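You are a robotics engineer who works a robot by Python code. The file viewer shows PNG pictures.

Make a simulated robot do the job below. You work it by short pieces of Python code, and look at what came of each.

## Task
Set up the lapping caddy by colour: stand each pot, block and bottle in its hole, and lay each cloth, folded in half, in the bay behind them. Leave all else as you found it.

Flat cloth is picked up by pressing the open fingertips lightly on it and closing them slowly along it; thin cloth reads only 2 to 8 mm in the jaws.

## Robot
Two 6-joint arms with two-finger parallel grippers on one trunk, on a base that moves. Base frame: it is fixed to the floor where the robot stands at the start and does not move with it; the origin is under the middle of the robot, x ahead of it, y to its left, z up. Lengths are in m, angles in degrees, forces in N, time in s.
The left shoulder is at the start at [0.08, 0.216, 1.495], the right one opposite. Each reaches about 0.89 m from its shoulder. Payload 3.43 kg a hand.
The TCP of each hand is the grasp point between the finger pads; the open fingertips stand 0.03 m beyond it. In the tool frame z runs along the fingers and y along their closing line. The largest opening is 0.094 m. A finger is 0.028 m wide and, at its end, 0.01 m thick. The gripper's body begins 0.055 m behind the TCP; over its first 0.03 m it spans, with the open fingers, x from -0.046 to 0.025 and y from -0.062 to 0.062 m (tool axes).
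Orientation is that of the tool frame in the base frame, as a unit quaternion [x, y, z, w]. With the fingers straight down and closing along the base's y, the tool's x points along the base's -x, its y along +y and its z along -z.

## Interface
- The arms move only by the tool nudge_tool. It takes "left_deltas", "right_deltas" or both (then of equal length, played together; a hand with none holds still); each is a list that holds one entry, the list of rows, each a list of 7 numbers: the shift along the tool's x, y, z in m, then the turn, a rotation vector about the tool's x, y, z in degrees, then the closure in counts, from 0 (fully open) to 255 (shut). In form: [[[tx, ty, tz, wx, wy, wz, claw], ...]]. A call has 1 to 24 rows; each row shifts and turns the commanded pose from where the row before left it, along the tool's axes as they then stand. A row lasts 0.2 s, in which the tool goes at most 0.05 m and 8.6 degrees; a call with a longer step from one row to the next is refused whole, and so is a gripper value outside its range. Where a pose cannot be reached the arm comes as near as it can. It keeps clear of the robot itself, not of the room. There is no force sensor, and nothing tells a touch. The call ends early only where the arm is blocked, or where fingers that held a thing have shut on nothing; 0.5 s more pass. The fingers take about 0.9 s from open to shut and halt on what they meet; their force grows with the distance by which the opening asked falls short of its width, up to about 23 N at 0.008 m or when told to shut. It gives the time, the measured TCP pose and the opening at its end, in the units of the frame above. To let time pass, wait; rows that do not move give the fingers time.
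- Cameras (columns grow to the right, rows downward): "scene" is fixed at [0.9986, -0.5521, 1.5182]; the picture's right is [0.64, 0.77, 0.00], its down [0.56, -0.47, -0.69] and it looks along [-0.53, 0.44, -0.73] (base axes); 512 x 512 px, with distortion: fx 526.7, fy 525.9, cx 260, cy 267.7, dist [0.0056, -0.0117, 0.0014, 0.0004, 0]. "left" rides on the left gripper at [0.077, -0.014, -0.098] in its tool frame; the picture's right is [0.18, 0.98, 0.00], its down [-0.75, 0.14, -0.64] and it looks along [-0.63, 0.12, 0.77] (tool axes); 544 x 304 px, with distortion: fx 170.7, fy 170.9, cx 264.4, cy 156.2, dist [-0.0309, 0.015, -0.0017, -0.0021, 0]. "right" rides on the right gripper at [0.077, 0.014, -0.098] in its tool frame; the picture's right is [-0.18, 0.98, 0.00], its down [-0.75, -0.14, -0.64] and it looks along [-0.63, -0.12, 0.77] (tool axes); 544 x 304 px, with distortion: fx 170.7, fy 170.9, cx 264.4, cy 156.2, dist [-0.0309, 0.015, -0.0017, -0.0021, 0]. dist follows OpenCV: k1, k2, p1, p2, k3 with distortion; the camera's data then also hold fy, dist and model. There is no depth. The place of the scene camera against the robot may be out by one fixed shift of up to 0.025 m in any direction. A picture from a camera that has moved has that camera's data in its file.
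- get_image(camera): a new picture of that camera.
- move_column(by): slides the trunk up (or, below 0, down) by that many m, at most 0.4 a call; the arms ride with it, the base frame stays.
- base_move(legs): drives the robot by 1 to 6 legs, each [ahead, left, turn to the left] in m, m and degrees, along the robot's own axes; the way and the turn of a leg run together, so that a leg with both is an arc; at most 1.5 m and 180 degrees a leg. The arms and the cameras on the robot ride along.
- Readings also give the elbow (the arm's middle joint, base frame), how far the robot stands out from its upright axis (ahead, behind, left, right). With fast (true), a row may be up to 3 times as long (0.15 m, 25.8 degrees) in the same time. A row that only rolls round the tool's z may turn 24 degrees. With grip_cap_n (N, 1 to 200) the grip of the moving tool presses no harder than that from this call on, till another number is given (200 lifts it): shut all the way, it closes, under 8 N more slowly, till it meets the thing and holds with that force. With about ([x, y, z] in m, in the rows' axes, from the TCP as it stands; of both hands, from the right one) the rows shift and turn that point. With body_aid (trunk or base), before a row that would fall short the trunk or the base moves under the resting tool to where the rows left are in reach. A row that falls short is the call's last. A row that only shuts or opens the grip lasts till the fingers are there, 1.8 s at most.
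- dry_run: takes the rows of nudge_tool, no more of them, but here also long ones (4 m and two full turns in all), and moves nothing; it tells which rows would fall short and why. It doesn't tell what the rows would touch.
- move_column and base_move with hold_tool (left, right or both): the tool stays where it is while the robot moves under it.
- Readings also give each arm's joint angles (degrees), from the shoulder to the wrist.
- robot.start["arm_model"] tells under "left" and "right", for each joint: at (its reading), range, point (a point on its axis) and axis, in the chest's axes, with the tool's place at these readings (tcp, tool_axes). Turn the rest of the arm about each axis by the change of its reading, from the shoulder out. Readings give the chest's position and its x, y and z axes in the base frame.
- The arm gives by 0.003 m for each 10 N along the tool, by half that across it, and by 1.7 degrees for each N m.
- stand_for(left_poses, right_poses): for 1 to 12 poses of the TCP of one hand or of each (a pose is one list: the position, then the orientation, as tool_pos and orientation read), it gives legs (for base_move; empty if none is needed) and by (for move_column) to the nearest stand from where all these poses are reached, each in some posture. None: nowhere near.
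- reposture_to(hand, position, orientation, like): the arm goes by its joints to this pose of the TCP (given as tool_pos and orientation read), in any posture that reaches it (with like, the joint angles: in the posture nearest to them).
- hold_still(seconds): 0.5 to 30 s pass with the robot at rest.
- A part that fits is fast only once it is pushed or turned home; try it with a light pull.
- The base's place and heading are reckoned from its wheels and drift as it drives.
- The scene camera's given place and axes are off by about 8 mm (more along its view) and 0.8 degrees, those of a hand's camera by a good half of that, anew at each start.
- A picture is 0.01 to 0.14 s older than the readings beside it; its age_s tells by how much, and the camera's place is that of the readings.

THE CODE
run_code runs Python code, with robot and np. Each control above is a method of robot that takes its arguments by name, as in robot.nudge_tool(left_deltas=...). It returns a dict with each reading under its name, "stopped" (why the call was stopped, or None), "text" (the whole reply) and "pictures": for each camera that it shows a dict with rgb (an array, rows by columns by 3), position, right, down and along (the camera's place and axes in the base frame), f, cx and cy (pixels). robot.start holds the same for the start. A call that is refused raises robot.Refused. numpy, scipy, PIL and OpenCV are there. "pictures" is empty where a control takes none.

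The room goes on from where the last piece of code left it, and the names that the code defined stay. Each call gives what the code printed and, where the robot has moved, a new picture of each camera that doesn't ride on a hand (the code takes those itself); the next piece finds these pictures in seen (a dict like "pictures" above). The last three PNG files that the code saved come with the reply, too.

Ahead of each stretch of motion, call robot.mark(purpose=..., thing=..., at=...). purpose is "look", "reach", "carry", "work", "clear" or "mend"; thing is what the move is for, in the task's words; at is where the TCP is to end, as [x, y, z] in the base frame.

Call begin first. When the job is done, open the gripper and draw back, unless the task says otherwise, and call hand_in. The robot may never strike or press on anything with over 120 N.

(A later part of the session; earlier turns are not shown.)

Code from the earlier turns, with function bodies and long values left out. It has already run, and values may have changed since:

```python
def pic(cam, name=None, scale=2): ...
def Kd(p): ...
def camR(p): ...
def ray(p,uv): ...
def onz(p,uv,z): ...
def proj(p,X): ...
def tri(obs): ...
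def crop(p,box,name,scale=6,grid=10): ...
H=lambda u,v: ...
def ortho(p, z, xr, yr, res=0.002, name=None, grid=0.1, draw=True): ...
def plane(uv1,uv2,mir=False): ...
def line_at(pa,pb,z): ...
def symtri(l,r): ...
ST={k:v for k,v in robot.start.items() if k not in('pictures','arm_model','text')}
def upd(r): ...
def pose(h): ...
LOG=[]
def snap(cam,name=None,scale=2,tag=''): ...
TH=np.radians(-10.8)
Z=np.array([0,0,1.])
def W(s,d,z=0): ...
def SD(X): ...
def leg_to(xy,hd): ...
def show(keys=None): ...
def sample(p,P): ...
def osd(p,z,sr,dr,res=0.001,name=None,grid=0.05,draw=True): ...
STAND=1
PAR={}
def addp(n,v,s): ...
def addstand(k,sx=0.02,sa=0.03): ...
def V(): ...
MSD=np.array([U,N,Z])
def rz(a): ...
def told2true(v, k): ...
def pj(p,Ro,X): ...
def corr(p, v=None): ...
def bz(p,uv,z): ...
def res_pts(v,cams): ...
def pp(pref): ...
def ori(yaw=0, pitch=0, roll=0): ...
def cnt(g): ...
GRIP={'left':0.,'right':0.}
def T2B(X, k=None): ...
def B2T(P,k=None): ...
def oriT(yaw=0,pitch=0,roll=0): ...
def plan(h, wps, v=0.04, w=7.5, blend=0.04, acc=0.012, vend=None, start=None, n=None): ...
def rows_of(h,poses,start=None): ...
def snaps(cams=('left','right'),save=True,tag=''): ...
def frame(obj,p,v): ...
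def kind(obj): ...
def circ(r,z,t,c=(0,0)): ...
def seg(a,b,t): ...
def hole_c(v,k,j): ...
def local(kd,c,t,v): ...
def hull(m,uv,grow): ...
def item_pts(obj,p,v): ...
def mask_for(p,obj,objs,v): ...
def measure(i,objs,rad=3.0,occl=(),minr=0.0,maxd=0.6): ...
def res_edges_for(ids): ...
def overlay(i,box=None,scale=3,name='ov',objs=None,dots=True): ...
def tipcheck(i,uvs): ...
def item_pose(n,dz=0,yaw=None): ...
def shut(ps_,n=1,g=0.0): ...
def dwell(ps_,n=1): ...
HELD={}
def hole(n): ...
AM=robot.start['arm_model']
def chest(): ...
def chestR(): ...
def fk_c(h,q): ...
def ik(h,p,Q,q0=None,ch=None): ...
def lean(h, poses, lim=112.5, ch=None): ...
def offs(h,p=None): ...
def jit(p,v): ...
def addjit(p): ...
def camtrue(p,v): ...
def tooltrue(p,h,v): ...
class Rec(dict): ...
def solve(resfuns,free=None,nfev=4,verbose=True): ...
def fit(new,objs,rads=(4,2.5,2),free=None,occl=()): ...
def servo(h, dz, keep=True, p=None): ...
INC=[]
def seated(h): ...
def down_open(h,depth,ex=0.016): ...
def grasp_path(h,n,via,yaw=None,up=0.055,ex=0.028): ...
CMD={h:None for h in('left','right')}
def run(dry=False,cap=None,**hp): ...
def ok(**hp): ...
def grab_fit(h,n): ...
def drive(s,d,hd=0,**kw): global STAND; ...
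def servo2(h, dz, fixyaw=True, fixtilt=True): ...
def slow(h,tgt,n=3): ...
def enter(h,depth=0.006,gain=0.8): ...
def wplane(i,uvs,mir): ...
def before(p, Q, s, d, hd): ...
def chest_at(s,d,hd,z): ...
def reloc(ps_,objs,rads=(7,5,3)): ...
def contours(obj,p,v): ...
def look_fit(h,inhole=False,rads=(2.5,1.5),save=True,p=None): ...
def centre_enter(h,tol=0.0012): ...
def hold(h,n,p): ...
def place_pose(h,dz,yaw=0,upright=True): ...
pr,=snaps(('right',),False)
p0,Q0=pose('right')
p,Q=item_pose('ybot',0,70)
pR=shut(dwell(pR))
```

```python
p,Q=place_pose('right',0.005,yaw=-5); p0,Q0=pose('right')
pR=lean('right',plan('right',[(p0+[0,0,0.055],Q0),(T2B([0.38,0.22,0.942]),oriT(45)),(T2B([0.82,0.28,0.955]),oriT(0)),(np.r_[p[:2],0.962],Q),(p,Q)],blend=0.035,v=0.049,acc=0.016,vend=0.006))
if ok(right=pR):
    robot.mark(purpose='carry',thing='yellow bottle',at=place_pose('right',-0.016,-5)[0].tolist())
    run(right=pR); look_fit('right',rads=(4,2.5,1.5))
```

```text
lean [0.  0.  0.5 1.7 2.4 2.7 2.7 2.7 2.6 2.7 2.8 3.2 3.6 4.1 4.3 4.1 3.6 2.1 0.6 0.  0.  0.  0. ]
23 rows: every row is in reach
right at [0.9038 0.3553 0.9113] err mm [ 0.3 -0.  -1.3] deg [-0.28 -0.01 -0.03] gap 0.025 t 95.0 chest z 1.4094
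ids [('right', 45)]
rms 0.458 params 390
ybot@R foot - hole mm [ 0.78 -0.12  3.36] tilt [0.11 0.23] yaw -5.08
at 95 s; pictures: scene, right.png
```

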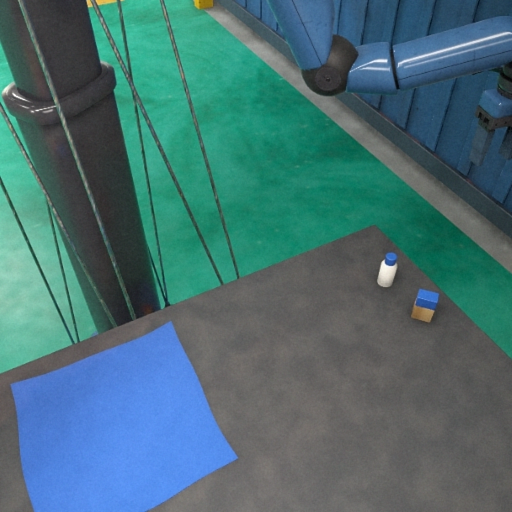

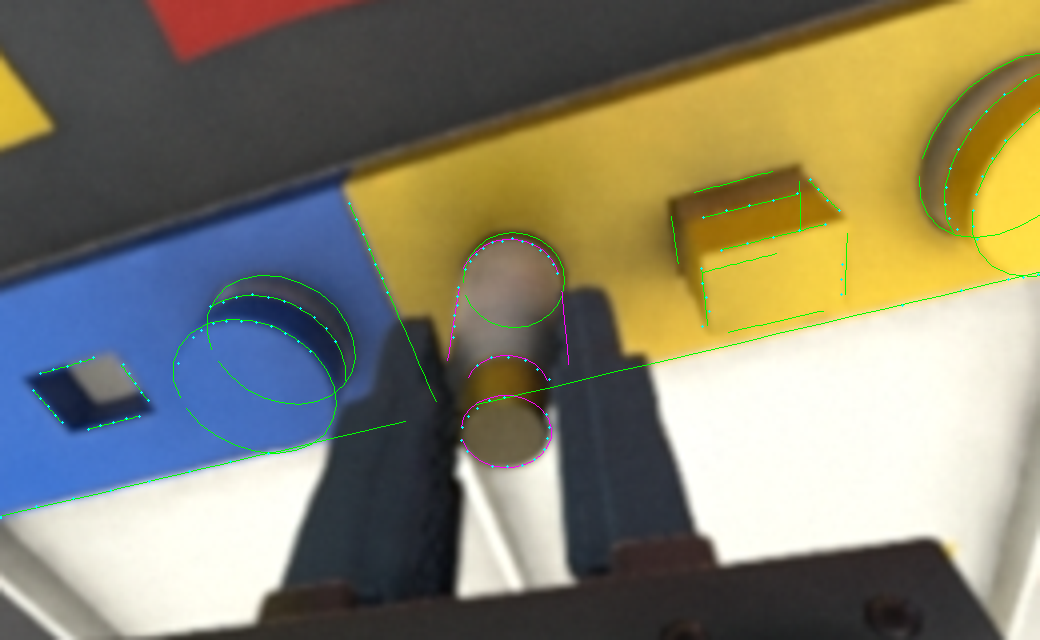

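```python
print(centre_enter('right'))
```

```text
ybot@R foot - hole mm [ 0.78 -0.12  3.36] tilt [0.11 0.23] yaw -5.08
ybot@R foot - hole mm [ 0.78 -0.12  3.36] tilt [0.11 0.23] yaw -5.08
ybot@R foot - hole mm [ 0.78 -0.12  3.36] tilt [0.11 0.23] yaw -5.08
right at [0.9041 0.3548 0.9017] err mm [ 0.8 -0.6 -0.2] deg [-0.23 -0.01 -0.03] gap 0.025 t 96.5 chest z 1.4094
ids [('right', 46)]
rms 0.457 params 396
ybot@R foot - hole mm [ 0.76 -0.51 -6.28] tilt [0.12 0.23] yaw -5.06
True
at 96 s; pictures: scene, right.png
```

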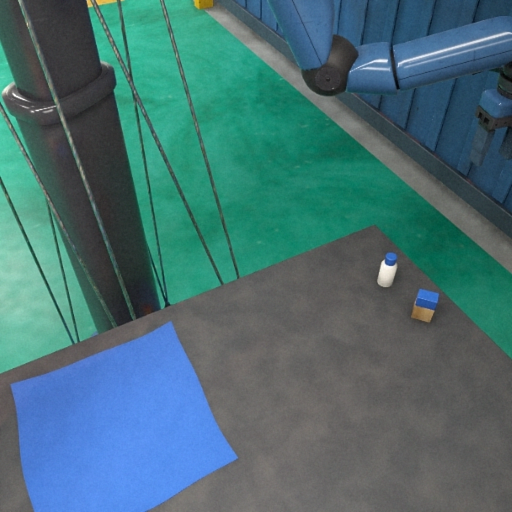

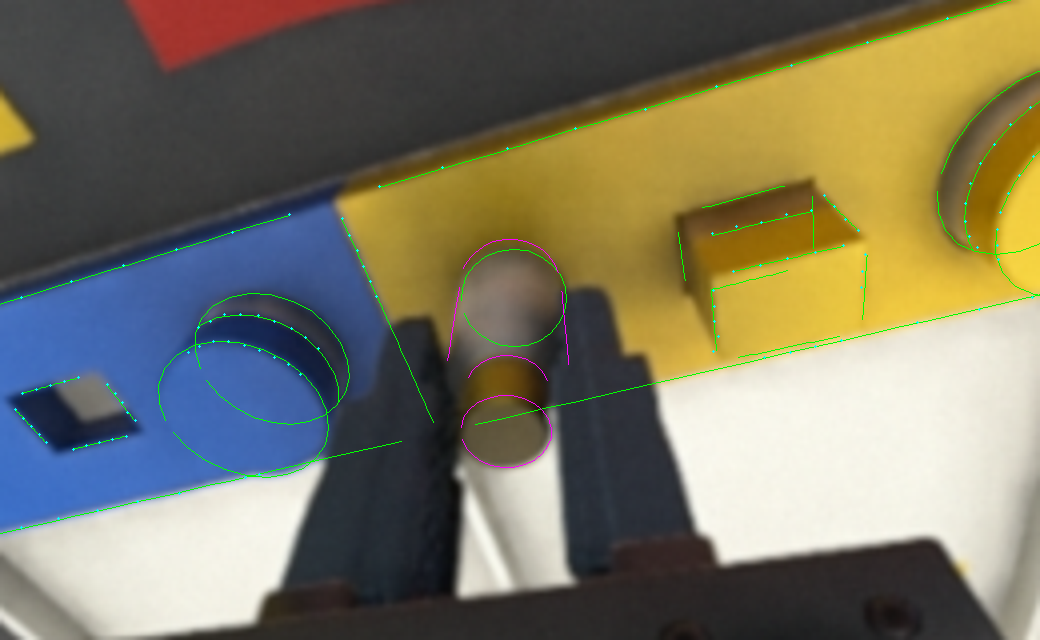

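```python
run(right=down_open('right',0.010)); seated('right')
pr,=snaps(('right',),False); crop(pr,(160,50,370,200),'c1',4)
p0,Q0=pose('right'); p,Q=item_pose('bbot',0,55)
pR=lean('right',plan('right',[(p0+[0,0,0.06],Q0),(T2B([0.70,0.28,0.948]),oriT(10)),(T2B([0.36,0.25,0.945]),oriT(38)),(p+[0,0,0.065],Q,0.05),(p,Q,0.05)],blend=0.04,v=0.049,acc=0.018,vend=0.007))
pR=shut(dwell(pR))
if ok(right=pR):
    robot.mark(purpose='reach',thing='blue bottle',at=p.tolist()); run(right=pR); grab_fit('right','bbot')
```

```text
right at [0.9035 0.3545 0.8921] err mm [-0.6 -0.2  0.4] deg [-0.18 -0.01 -0.02] gap 0.0419 t 97.7 chest z 1.4093
ids [('right', 47)]
lean [0.  0.  0.  0.  1.4 2.9 3.5 3.7 3.6 3.5 3.4 3.4 3.3 3.2 3.1 2.8 2.1 0.9 0.  0.  0.  0.  0. ]
25 rows: every row is in reach
right at [0.0686 0.134  0.8866] err mm [-0.3  0.8  0.4] deg [-0.1  -0.06 -0.12] gap 0.025 t 104.7 chest z 1.4094
ids [('right', 48)]
rms 0.457 params 410
bbot@R.x=0.0001(0.4)  bbot@R.y=0.0004(0.2)  bbot@R.z=0.0585(0.4)  bbot@R.rx=-0.0052(3.9)  bbot@R.ry=-0.0076(5.3)  bbot@R.a=0.0000(0.0)
at 105 s; pictures: scene, c1.png, right.png
```

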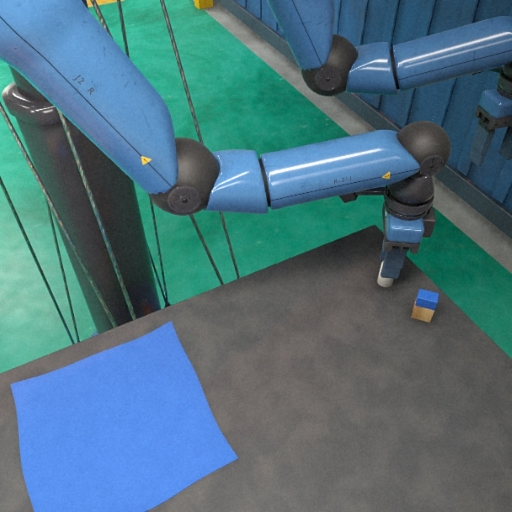

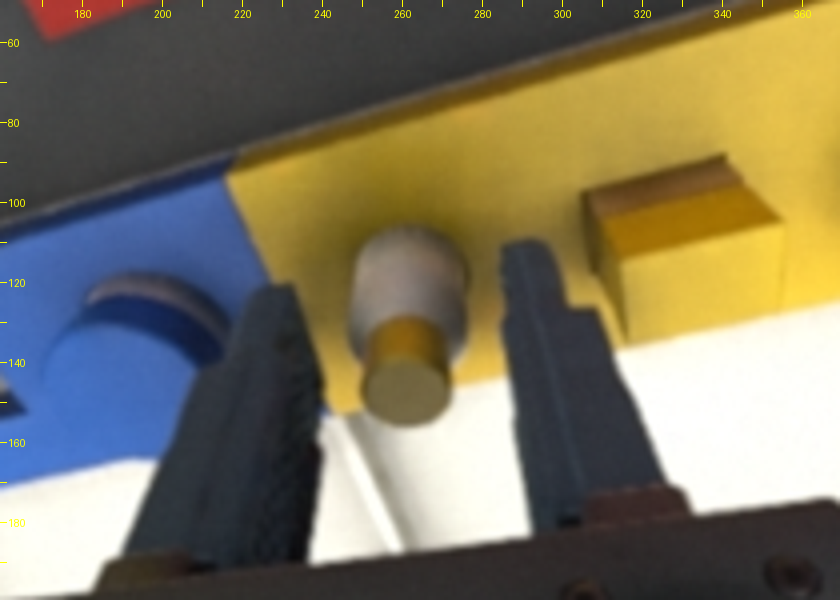

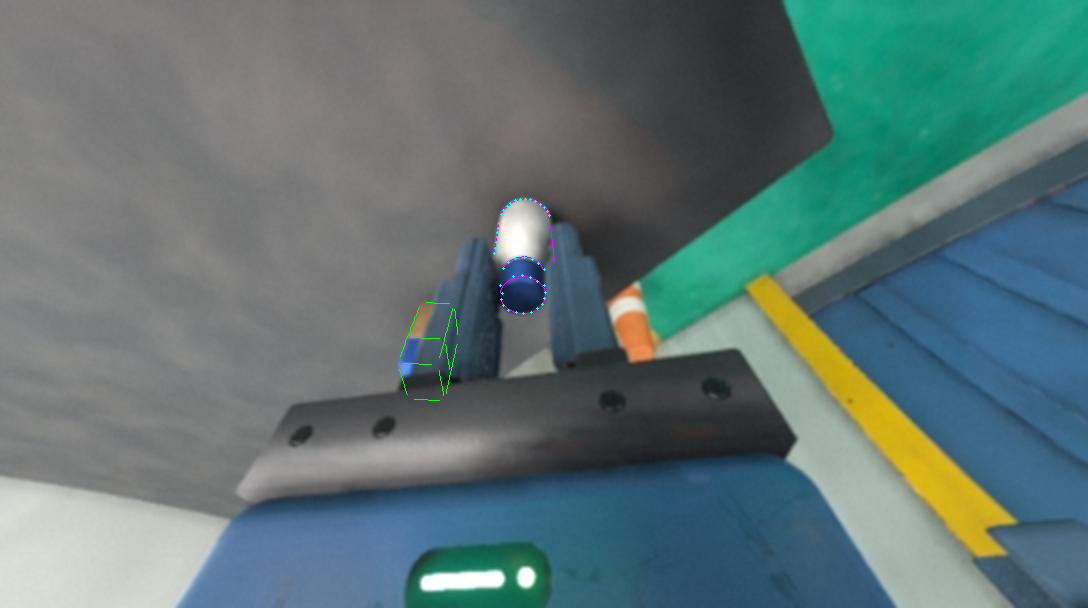

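```python
zt=PAR['zt'][0]; print(zt); pp('cad')
osd(corr(LOG[23]),zt+0.004,(0.5,1.3),(0.2,0.78),0.0007,'o1')
osd(corr(LOG[22]),zt+0.02,(0.5,1.3),(0.0,0.78),0.0008,'o2')
osd(corr(LOG[2]),zt+0.002,(0.38,0.72),(0.0,0.33),0.0004,'o3')
```

```text
0.8282716087763587
cad.pitch=0.1903(0.1)  cad.depth=0.0695(0.1)  cad.h=0.0200(0.2)  cad.hf=0.0040(5.0)  cad.o0=0.0350(0.1)  cad.o1=0.0991(0.1)  cad.o2=0.1572(0.1)  cad.od=0.0350(0.0)  cad.r0=0.0205(0.0)  cad.r2=0.0134(0.0)  cad.ha=0.0156(0.0)  cad.hb=0.0106(0.0)  cad.s=0.5560(0.2)  cad.d=0.3198(0.3)  cad.a=0.0017(0.8)
at 105 s; pictures: o1.png, o2.png, o3.png
```

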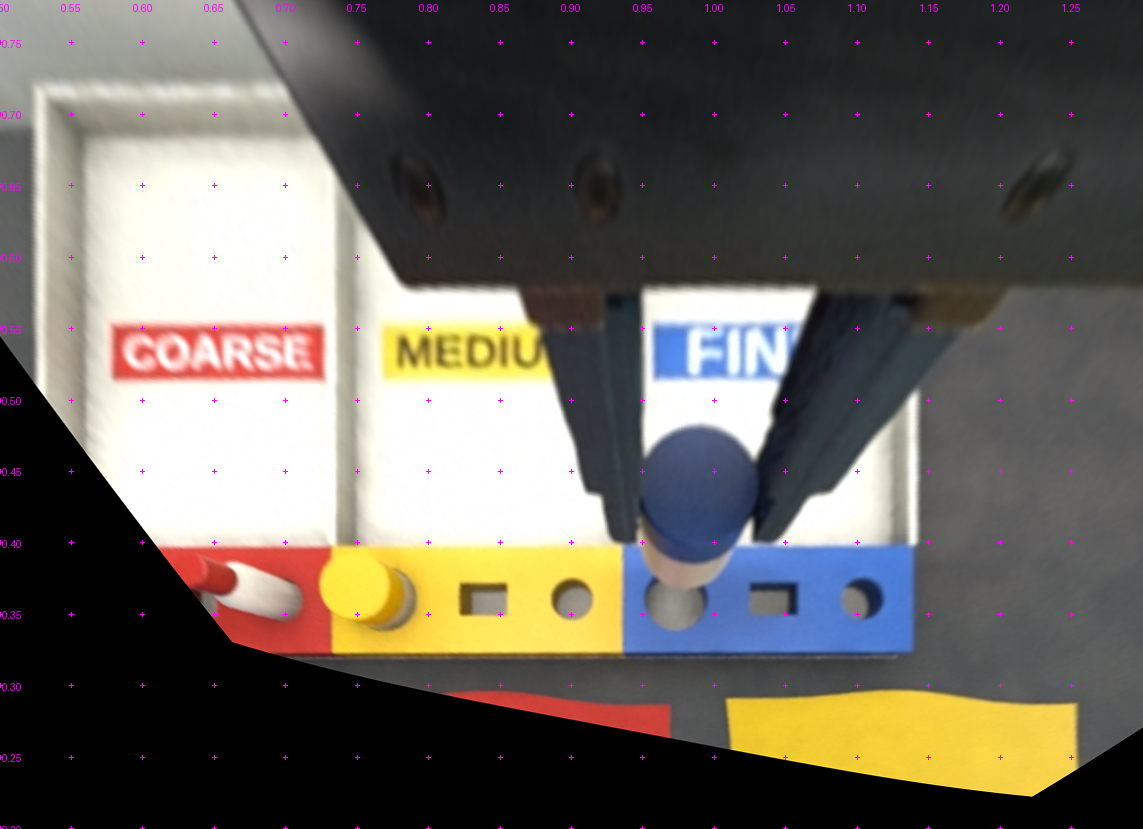

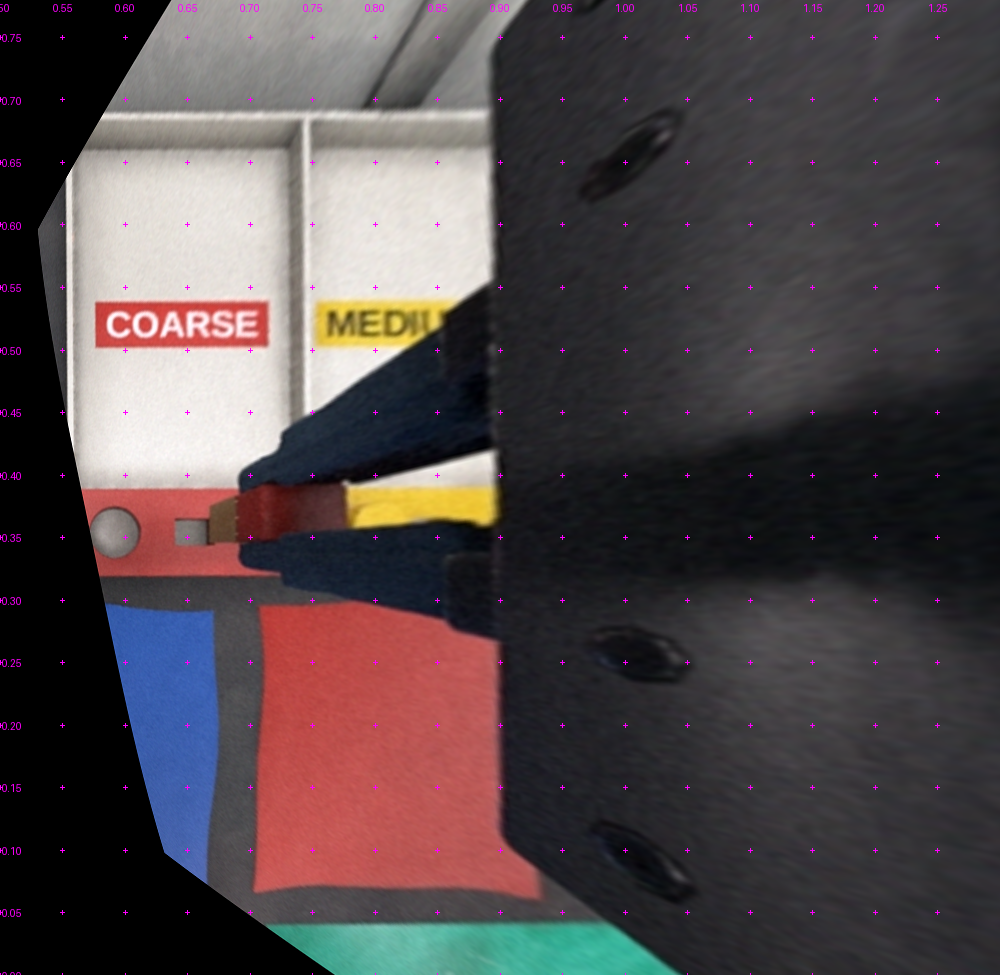

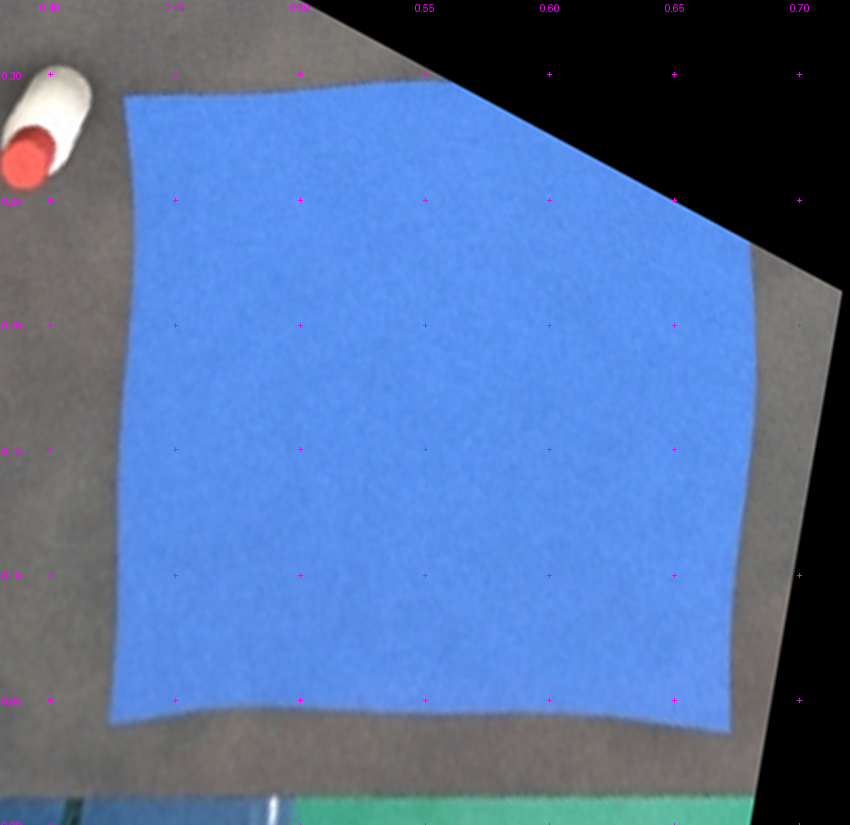

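```python
def tcp_from_tip(tip,Q): return np.array(tip)-Q.apply([0,0,0.03])
def aik(h,p,Q,ch):
    # closed-form: shoulder, elbow, wrist, and angles (J1 left positive, elbow bend, wrist bend)
    Rc,c=ch; sh=c+Rc@np.array(AM[h]['point'][1]); zax=Q.apply([0,0,1.]); w=p-0.205*zax; d=w-sh; r=np.hypot(*d[:2]); D=np.linalg.norm(d)
    l1,l2=0.3642,0.3197; Dc=min(D,l1+l2-1e-4); hd=np.r_[d[:2]/r,0]
    a=np.arctan2(r,-d[2])-np.arccos((l1*l1+Dc*Dc-l2*l2)/(2*l1*Dc)); e=sh+l1*(np.sin(a)*hd-np.cos(a)*Z); f=(w-e)/np.linalg.norm(w-e)
    x=Rc.T@hd
    return dict(sh=sh,e=e,w=w,D=D,j1=np.degrees(np.arctan2(x[1],x[0])),wb=np.degrees(np.arccos(f@zax))+6.5,p=p,Q=Q)
def caps(h,A):
    T=lambda x:A['p']+A['Q'].apply(x); cy=0.015 if h=='right' else -0.015
    return [(A['sh'],A['e'],0.055),(A['e'],A['w'],0.045),(A['w'],A['w'],0.052),(A['w'],T([0,0,-0.11]),0.043),(T([0,-0.04,-0.085]),T([0,0.04,-0.085]),0.033),(T([-0.032,0,-0.07]),T([-0.032,0,-0.07]),0.02),
            (T([0.08,cy,-0.1]),T([0.03,0,-0.125]),0.02),(T([0,0,-0.05]),T([0,0,0.02]),0.02)]
tt=np.linspace(0,1,14)[:,None]
def clear(AL,AR):
    m=9
    for a,b,r in caps('left',AL):
        P1=a+(b-a)*tt
        for c,d,s in caps('right',AR):
            u=d-c; L2=u@u; t=np.clip((P1-c)@u/L2,0,1) if L2>1e-9 else np.zeros(len(P1)); m=min(m,np.linalg.norm(P1-c-t[:,None]*u,axis=1).min()-r-s)
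    return m
def pair(s,z,dn,df,pl_,rl,pr_,rr,ch):
    QL,QR=oriT(0,pl_,rl),oriT(0,pr_,rr)
    AL=aik('left',tcp_from_tip(T2B([s,df,z]),QL),QL,ch); AR=aik('right',tcp_from_tip(T2B([s,dn,z]),QR),QR,ch)
    return AL,AR,clear(AL,AR)
print(oriT(0,0,20).apply([0,0,1])@MSD.T, oriT(0,20,0).apply([0,0,1])@MSD.T)
from scipy.optimize import minimize
sc=0.841
def rep(x,show_=False):
    sb,hd,cz,pl_,rl,pr_,rr=x; ch=chest_at(sc+sb,DB,hd*100,cz); pen=0
    for s,z,k in((sc-0.085,0.935,0.5),(sc+0.03,0.84,1.0)):
        AL,AR,c=pair(s,z,0.45,0.63,pl_*100,rl*100*k,pr_*100,rr*100*k,ch)
        for A in(AL,AR): pen+=max(0,A['D']-0.662)**2*1e5+max(0,A['wb']-110)**2*0.1
        pen+=max(0,AR['j1']-48)**2*0.1+max(0,-AL['j1']-48)**2*0.1+max(0,0.025-c)**2*1e5
        if show_: print('  ',[(round(A['D'],3),round(A['j1']),round(A['wb']),round(A['e'][2],3)) for A in(AL,AR)],round(c,3))
    return pen+10*(pl_**2+(rl-0.15)**2+3*pr_**2+(rr-0.25)**2)+10*max(0,1.2-cz)
for DB in(-0.18,-0.16,-0.14):
    best=min((minimize(rep,[-0.1,h0,1.25,0.2,0.0,0.05,0.3],method='Nelder-Mead',options=dict(maxfev=700,initial_simplex=np.array([-0.1,h0,1.25,0.2,0.0,0.05,0.3])+np.r_[np.zeros((1,7)),np.eye(7)*0.05])) for h0 in(-0.25,)),key=lambda s:s.fun)
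    print(DB,best.x,best.fun); rep(best.x,True)
```

```text
[-0.342  -0.0013 -0.9397] [-0.0013  0.342  -0.9397]
-0.18 [-0.1223 -0.2363  1.2     0.1313 -0.1948  0.1011  0.5097] 2.3479058889680897
   [(np.float64(0.621), 8, 104, np.float64(1.036)), (np.float64(0.616), 32, 104, np.float64(1.022))] 0.025
   [(np.float64(0.662), 2, 80, np.float64(1.04)), (np.float64(0.662), 14, 96, np.float64(1.005))] 0.078
-0.16 [-0.1197 -0.2242  1.3007  0.1813 -0.2147  0.0969  0.4026] 2.1842149778790274
   [(np.float64(0.603), 7, 92, np.float64(1.065)), (np.float64(0.611), 34, 98, np.float64(1.072))] 0.025
   [(np.float64(0.662), 0, 66, np.float64(1.087)), (np.float64(0.657), 15, 87, np.float64(1.064))] 0.062
-0.14 [-0.1546 -0.3037  1.3378  0.1332 -0.17    0.1295  0.305 ] 1.7554818286970593
   [(np.float64(0.595), 12, 96, np.float64(1.081)), (np.float64(0.615), 40, 92, np.float64(1.097))] 0.025
   [(np.float64(0.662), 5, 68, np.float64(1.111)), (np.float64(0.662), 23, 80, np.float64(1.101))] 0.057
at 105 s; pictures: none, as the robot has not moved
```

```python
def dry_at(stand,cz,seqL,seqR):
    rows={}
    for h,seq in(('left',seqL),('right',seqR)):
        ps_=[]
        for q in seq:
            if q is None: ps_.append((*(ps_[-1][:2] if ps_ else pose(h)),GRIP[h])); continue
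            p,Q=before(q[0],q[1],*stand); ps_.append((p+[0,0,ST['chest position'][2]-cz],Q,GRIP[h]))
        rows[h+'_deltas']=[rows_of(h,ps_)]
    print(stand,cz,robot.dry_run(**rows)['text'])
def tip(s,d,z,pitch=0,roll=0,yaw=0):
    Q=oriT(yaw,pitch,roll); return tcp_from_tip(T2B([s,d,z]),Q),Q
for sb,db,hd in((-0.11,-0.20,-27),(-0.13,-0.20,-27),(-0.11,-0.24,-27),(-0.09,-0.22,-27),(-0.11,-0.22,-20),(-0.14,-0.24,-20)):
    st=(0.84+sb,db,hd); ch=chest_at(*st,1.34); AL,AR,c=pair(0.84,0.83,0.075,0.255,0,0,0,0,ch)
    print([(round(float(A['D']),3),round(A['j1']),round(A['wb']),round(float(A['e'][2]),3)) for A in(AL,AR)],round(c,3))
    dry_at(st,1.34,[None,tip(0.70,0.3,0.85),tip(0.84,0.255,0.83)],[tip(1.0,0.25,0.85),tip(0.95,0.1,0.83),tip(0.84,0.075,0.83)])
```

```text
[(0.478, -16, 111, 0.985), (0.425, 48, 113, 0.976)] 0.03
(0.73, -0.2, -27) 1.34 every row is in reach
[(0.489, -18, 110, 0.988), (0.42, 45, 113, 0.976)] 0.034
(0.71, -0.2, -27) 1.34 every row is in reach
[(0.503, -12, 110, 0.993), (0.454, 46, 112, 0.98)] 0.022
(0.73, -0.24, -27) 1.34 every row is in reach
[(0.48, -12, 111, 0.986), (0.445, 50, 112, 0.978)] 0.022
(0.75, -0.22, -27) 1.34 every row is in reach
[(0.514, -21, 109, 0.997), (0.42, 42, 113, 0.976)] 0.025
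(0.73, -0.22, -20) 1.34 every row is in reach
[(0.543, -22, 106, 1.01), (0.427, 36, 113, 0.977)] 0.027
(0.7, -0.24, -20) 1.34 every row is in reach
at 105 s; pictures: scene
```

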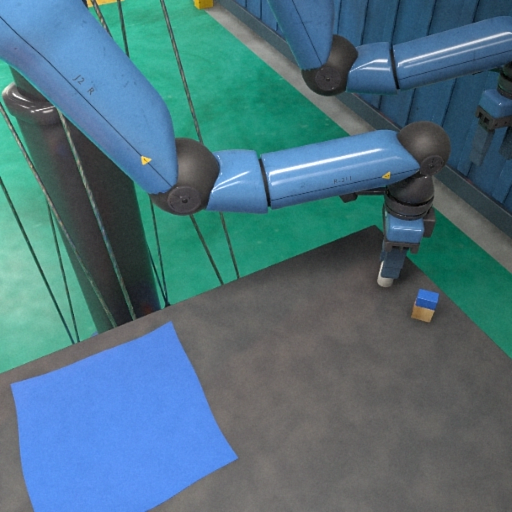

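```python
B3=(0.99,-0.165,-28)
p0,Q0=pose('right')
pR=lean('right',plan('right',[(p0+[0,0,0.075],Q0),(T2B([0.275,0.425,0.99]),oriT(50))],blend=0.03))
yw=np.degrees(PAR['bblk.a'][0])-180; p,Q=item_pose('bblk',0,yw); print(yw)
pL=plan('left',[(p+[0,0,0.065],Q,0.052),(p,Q,0.052)],blend=0.03,v=0.04,vend=0.005)
p0,Q0=pose('left'); pL=[(p0,Q0,GRIP['left'])]*4+shut(dwell(lean('left',pL)))
ch=chestR()
print([round(clear(aik('left',*pL[i][:2],ch),aik('right',*pR[min(i,len(pR)-1)][:2],ch)),3) for i in range(len(pL))])
if ok(left=pL,right=pR):
    robot.mark(purpose='reach',thing='blue block',at=p.tolist()); run(left=pL,right=pR); grab_fit('left','bblk')
```

```text
lean [0.  0.  0.  0.  0.  0.5 1.5 2.  2.1 1.9 1.4 0.4 0.  0. ]
-48.56323694369635
[np.float64(0.144), np.float64(0.143), np.float64(0.141), np.float64(0.161), np.float64(0.19), np.float64(0.212), np.float64(0.22), np.float64(0.219), np.float64(0.218), np.float64(0.218), np.float64(0.213), np.float64(0.206), np.float64(0.19), np.float64(0.181), np.float64(0.174), np.float64(0.172), np.float64(0.172), np.float64(0.172), np.float64(0.172)]
19 rows: every row is in reach
left at [0.0608 0.2196 0.8854] err mm [-0.9  0.1  0.1] deg [-0.15 -0.07  0.06] gap 0.0293 t 110.8 chest z 1.4094
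right at [0.2753 0.425  0.99  ] err mm [0.3 0.  0. ] deg [-0.   -0.   -0.16] gap 0.025 t 110.8 chest z 1.4094
ids [('left', 49)]
rms 0.457 params 422
bblk@L.x=0.0015(0.4)  bblk@L.y=-0.0005(0.3)  bblk@L.z=0.0575(0.5)  bblk@L.rx=-0.0020(7.5)  bblk@L.ry=0.0126(6.2)  bblk@L.a=0.0009(7.3)
at 111 s; pictures: scene, left.png
```

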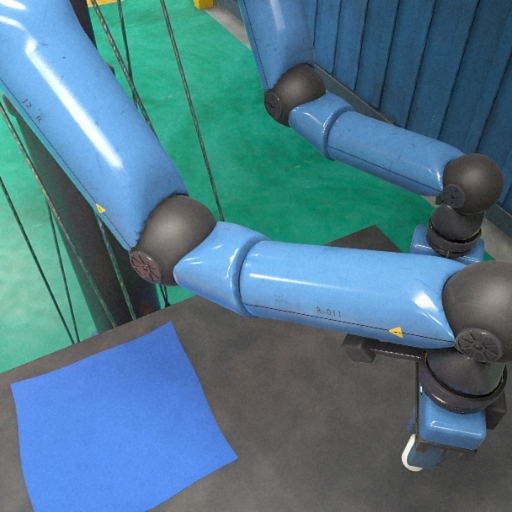

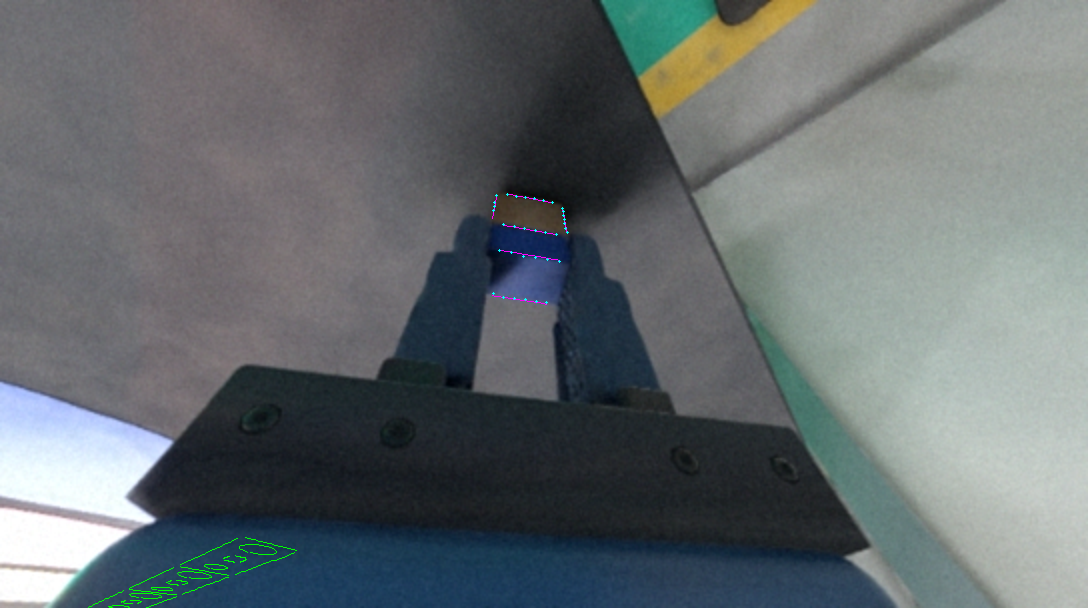

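```python
def vpost(obs):
    A=[];b=[]
    for i,uvs in obs:
        q=corr(LOG[i]); o=SD(q['position'])
        for v in ray(q,uvs)@MSD.T:
            n=np.array([-v[1],v[0]]); n/=np.linalg.norm(n); A.append(n); b.append(n@o[:2])
    return np.linalg.lstsq(np.array(A),np.array(b),rcond=None)[0]
print('light post',vpost([(23,[H(185,425),H(20,570)]),(4,[H(162,472),H(20,585)])]),'dark post',vpost([(23,[H(240,462),H(130,595)]),(4,[H(222,492),H(145,595)])]))
def drive(s,d,hd=0,**kw):
    global STAND
    x,y,h0=ST['robot x, y, heading']; P1=T2B([s,d,0])[:2]; h1=np.degrees(TH-PAR[f'st{STAND}.a'][0])+hd; n=max(1,int(np.ceil(abs(h1-h0)/21))); legs=[]
    for k in range(n):
        th=np.radians(h1-h0)/n; a=np.radians(h0)+th*(k+.5); D=(P1-[x,y])/n
        v=np.array([[np.cos(a),np.sin(a)],[-np.sin(a),np.cos(a)]])@D/np.sinc(th/2/np.pi); legs.append([float(v[0]),float(v[1]),float(np.degrees(th))])
    print('legs',np.round(legs,3).tolist()); r=upd(robot.base_move(legs=legs,**kw)); v=V(); k=STAND; STAND=max(int(n[2:-2]) for n in PAR if n.startswith('st'))+1
    for c,sg in(('s',0.01),('d',0.01),('a',0.02)): addp(f'st{STAND}.{c}',v[f'st{k}.{c}'],sg)
    for h in CMD: CMD[h]=None
    show(); return r
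p,Q=before(*place_pose('left',0.078,0),*B3); p0,Q0=pose('left'); print(B2T(p))
pL=lean('left',plan('left',[(p0+[0,0,0.06],Q0),(p,Q)],blend=0.03))
print(ok(left=pL))
```

```text
light post [0.8402 0.203 ] dark post [1.0894 0.3965]
[-0.0307  0.1152  0.9839]
lean [0.  0.  0.  0.  0.  0.  0.3 1.  2.1 2.9 3.6 4.3 5.  5.7 6.3 6.9 7.5 7.9 8. ]
19 rows: every row is in reach
True
at 111 s; pictures: scene
```

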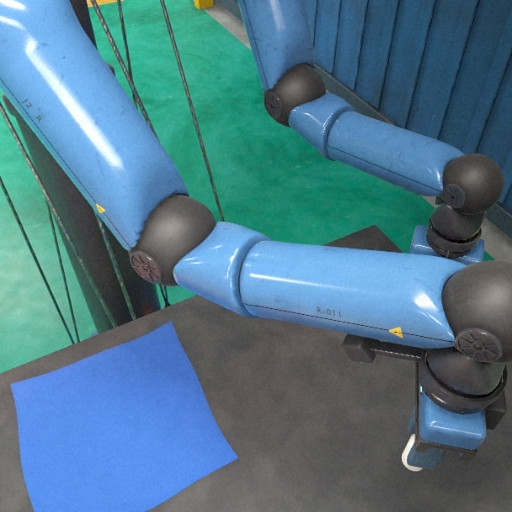

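```python
for nm,obs in (('light',[(23,[H(185,425),H(20,570)]),(4,[H(162,472),H(20,585)])]),('dark',[(23,[H(240,462),H(130,595)]),(4,[H(222,492),H(145,595)])])):
    for i,uvs in obs:
        q=corr(LOG[i]); o=SD(q['position']); v=ray(q,uvs)@MSD.T
        print(nm,i,o,'az',np.degrees(np.arctan2(v[:,0],v[:,1])),'el',np.degrees(np.arcsin(v[:,2])),'at d=.7',[o+x*(0.7-o[1])/x[1] for x in v])
osd(corr(LOG[23]),zt,(1.0,1.8),(0.0,0.9),0.001,'o1')
crop(LOG[23],(0,100,200,304),'c1',4)
```

```text
light 23 [0.9523 0.2758 1.081 ] az [59.1978 60.9579] el [-21.6974  -8.4433] at d=.7 [array([1.6638, 0.7   , 0.7514]), array([1.7162, 0.7   , 0.9513])]
light 4 [0.6935 0.1093 1.1311] az [58.6895 60.9194] el [-17.5241  -8.1357] at d=.7 [array([1.6647, 0.7   , 0.7722]), array([1.7557, 0.7   , 0.9573])]
dark 23 [0.9523 0.2758 1.081 ] az [51.753  53.1525] el [-19.7603  -7.2559] at d=.7 [array([1.4905, 0.7   , 0.8348]), array([1.5184, 0.7   , 0.9909])]
dark 4 [0.6935 0.1093 1.1311] az [52.3945 52.836 ] el [-17.0834  -7.9422] at d=.7 [array([1.4604, 0.7   , 0.8336]), array([1.4728, 0.7   , 0.9947])]
at 111 s; pictures: o1.png, c1.png
```

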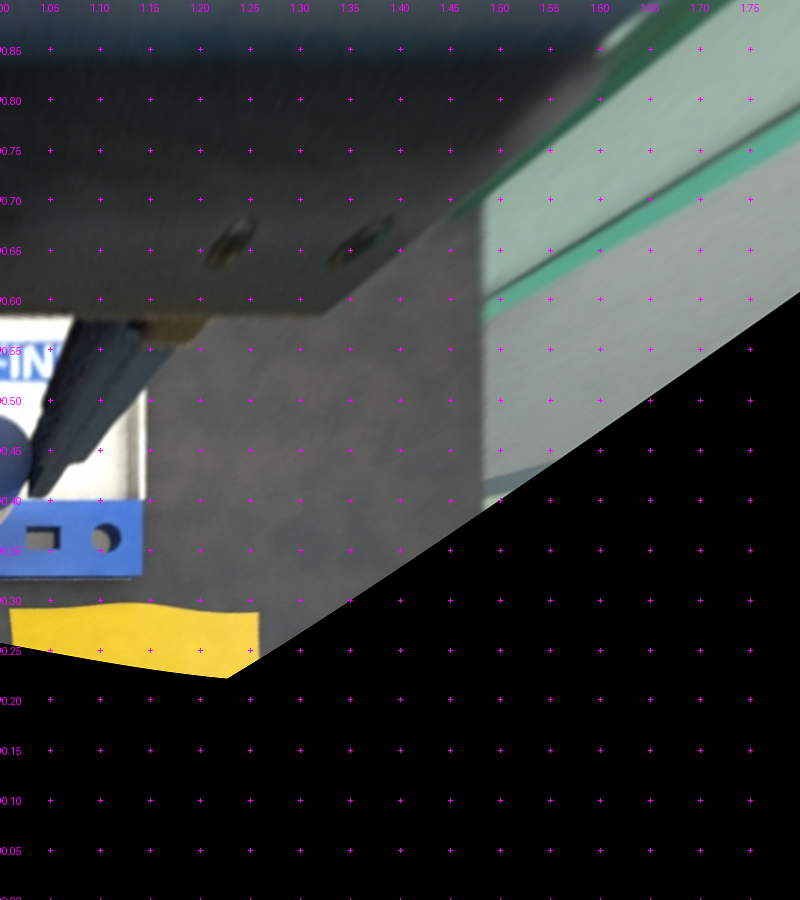

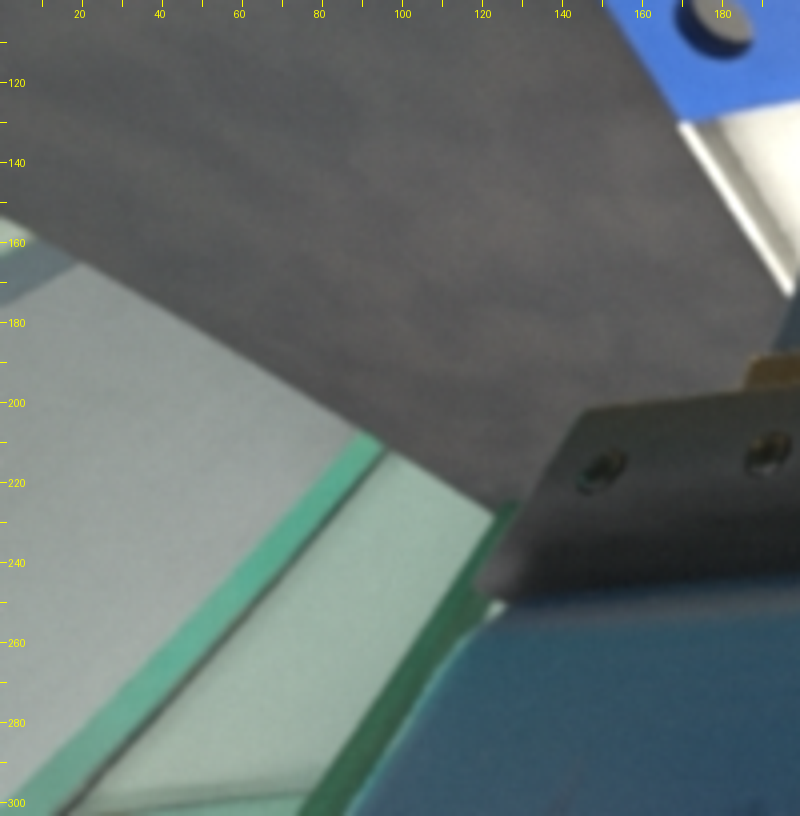

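```python
robot.mark(purpose='carry',thing='blue block and blue bottle',at=place_pose('left',-0.016,0)[0].tolist())
run(left=pL); drive(*B3)
pl,pr=snaps(save=False)
overlay(pl['id'],name='left',scale=2,objs=INC+['cad',HELD['left']]);overlay(pr['id'],name='right',scale=2,objs=INC+['cad',HELD['right']])
```

```text
left at [-0.0308  0.1149  0.9839] err mm [-0.1 -0.3  0. ] deg [0.1  0.08 0.15] gap 0.0293 t 115.1 chest z 1.4094
legs [[-0.058, -0.194, -19.225], [0.009, -0.202, -19.225], [0.075, -0.188, -19.225]]
left sdz [1.0479 0.3559 0.9836] gap 0.0293 q [-1.2, 6.1, 0.0, 115.2, -0.4, -112.4, 29.2] elb [0.8831 0.0778 1.053 ]
right sdz [1.4714 0.2532 0.989 ] gap 0.025 q [-0.5, 28.9, 0.0, 83.2, 0.1, -112.1, -19.7] elb [ 1.3205 -0.0169  1.11  ]
t 120.0 base [ 0.9923 -0.1602] -40.2 chest [0.1994, -0.8584, 1.4093] out [0.65, 0.4, 0.37, 0.34] stopped None
ids [('left', 50), ('right', 51)]
at 120 s; pictures: scene, left.png, right.png
```

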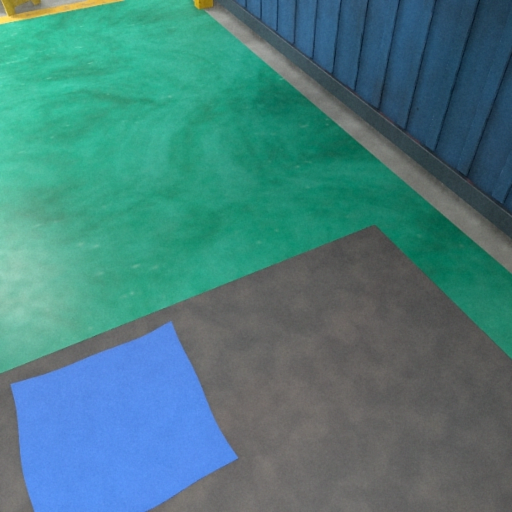

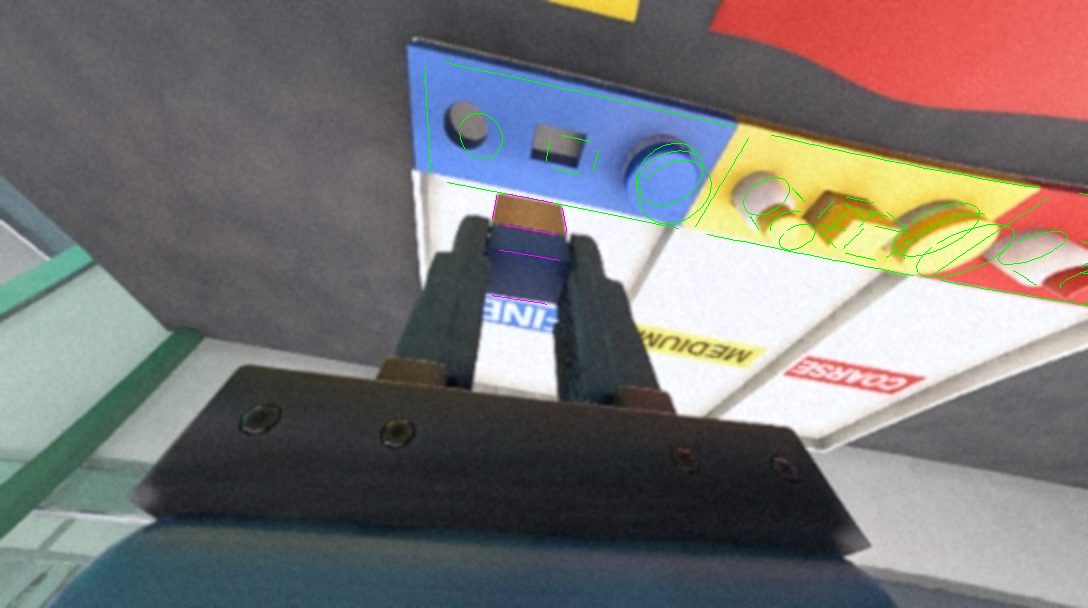

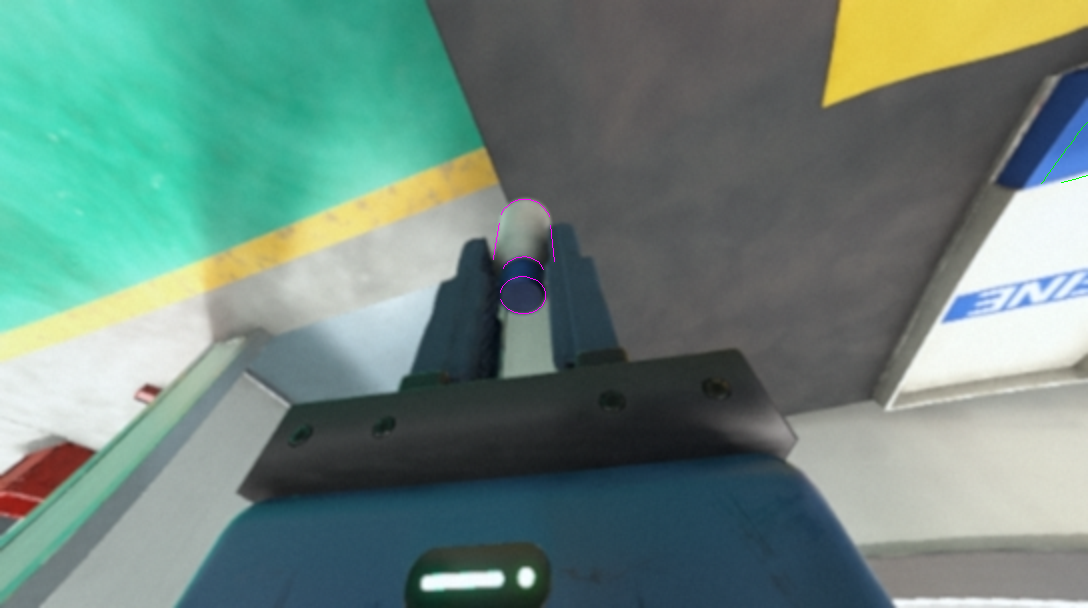

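```python
def shift_init(p,uvs,Xs):
    d=np.mean([np.array(X)-bz(p,uv,X[2]) for uv,X in zip(uvs,Xs)],0); print('shift',d)
    for c,x in zip('sd',d): PAR[f'st{STAND}.{c}'][0]+=x; PAR[f'st{STAND}.{c}'][1]+=x
shift_init(pl,[(233.5,62),(279.5,72.5)],[hole('bbot'),hole('bblk')])
reloc([pl,pr],INC+['cad']+list(HELD.values()),rads=(4,3,2))
overlay(pl['id'],name='left',scale=2); offs('left')
x,y,hd=ST['robot x, y, heading']; print('base',B2T([x,y,0]),hd+10.8+np.degrees(PAR[f'st{STAND}.a'][0]))
```

```text
shift [-0.0086  0.0049  0.    ]
rms 0.609 params 3
rms 0.459 params 437
st4.s=-0.0047(0.6)  st4.d=-0.0046(1.1)  st4.a=0.0067(1.8)
bblk@L foot - hole mm [11.68  5.62 78.2 ] tilt [-3.81 -7.74] yaw -1.12
base [ 0.9907 -0.1622  0.    ] -29.014738727935097
at 120 s; pictures: left.png
```

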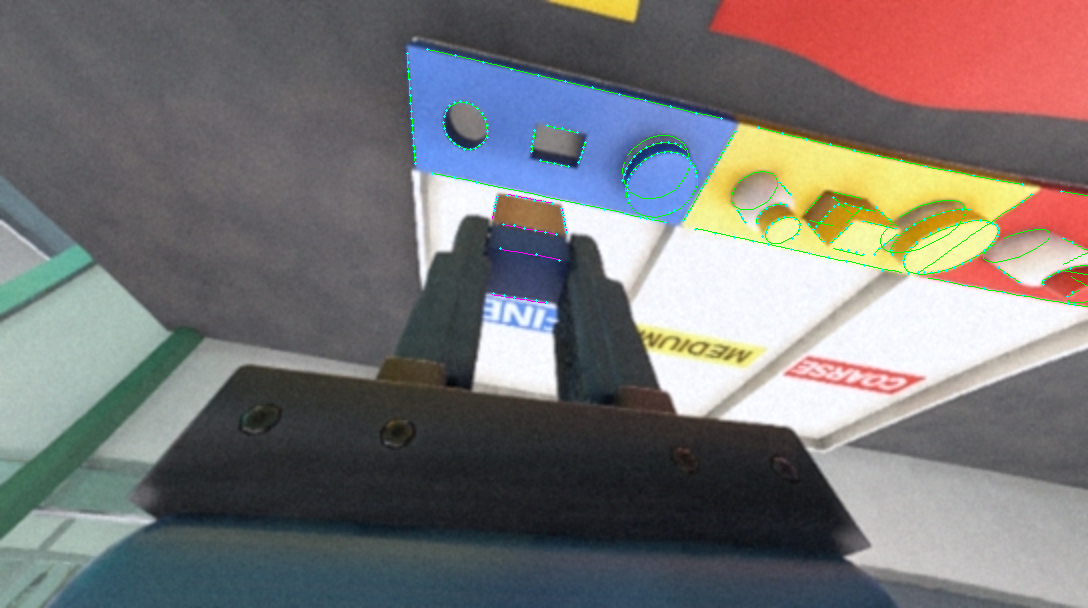

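```python
p,Q=place_pose('left',0.005,0)
pL=lean('left',plan('left',[(p+[0,0,0.025],Q),(p,Q)],acc=0.008,blend=0.02,vend=0.004))
if ok(left=pL):
    run(left=pL); look_fit('left',rads=(3,2,1.5))
```

```text
6 rows: every row is in reach
left at [1.0341 0.3566 0.9117] err mm [-0.9  0.1  0.3] deg [ 0.04 -0.05  0.06] gap 0.0293 t 122.2 chest z 1.4094
ids [('left', 52)]
rms 0.459 params 443
bblk@L foot - hole mm [-1.38 -0.54  5.12] tilt [-0.1   0.25] yaw 0.12
at 122 s; pictures: scene, left.png
```

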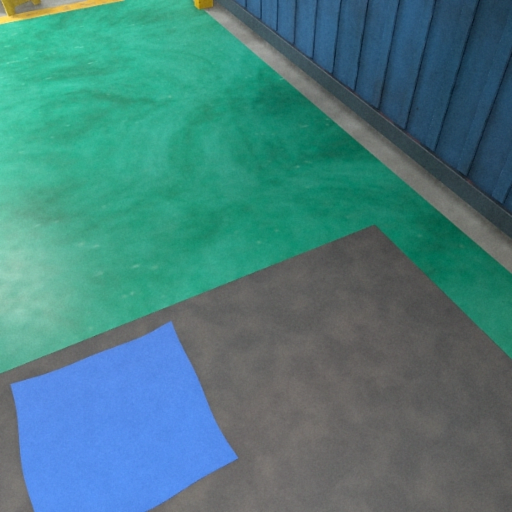

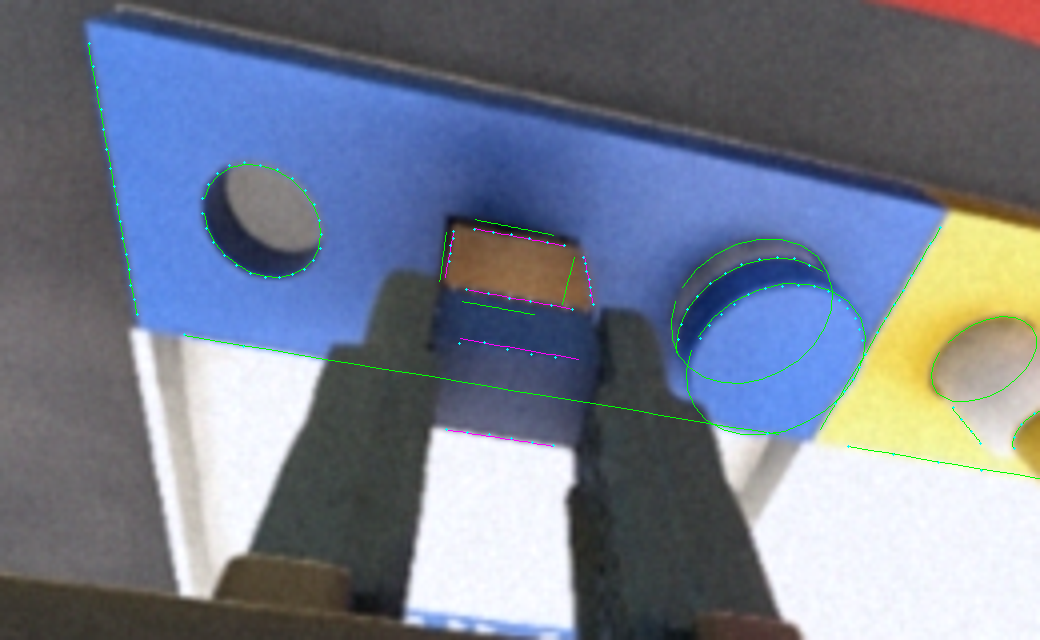

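```python
print(centre_enter('left'))
```

```text
bblk@L foot - hole mm [-1.38 -0.54  5.12] tilt [-0.1   0.25] yaw 0.12
left at [1.0349 0.3567 0.9075] err mm [-0.2 -0.2 -0.6] deg [-0.12  0.1   0.12] gap 0.0293 t 123.0 chest z 1.4094
ids [('left', 53)]
rms 0.460 params 449
bblk@L foot - hole mm [-0.05 -0.39  1.08] tilt [-0.08  0.33] yaw 0.19
bblk@L foot - hole mm [-0.05 -0.39  1.08] tilt [-0.08  0.33] yaw 0.19
bblk@L foot - hole mm [-0.05 -0.39  1.08] tilt [-0.08  0.33] yaw 0.19
bblk@L foot - hole mm [-0.05 -0.39  1.08] tilt [-0.08  0.33] yaw 0.19
left at [1.0349 0.3566 0.9006] err mm [ 0.  -0.2  0.2] deg [ 0.02 -0.02  0.1 ] gap 0.0293 t 124.3 chest z 1.4094
ids [('left', 54)]
rms 0.462 params 455
bblk@L foot - hole mm [-0.04 -0.06 -5.9 ] tilt [-0.11  0.31] yaw 0.22
True
at 124 s; pictures: scene, left.png
```

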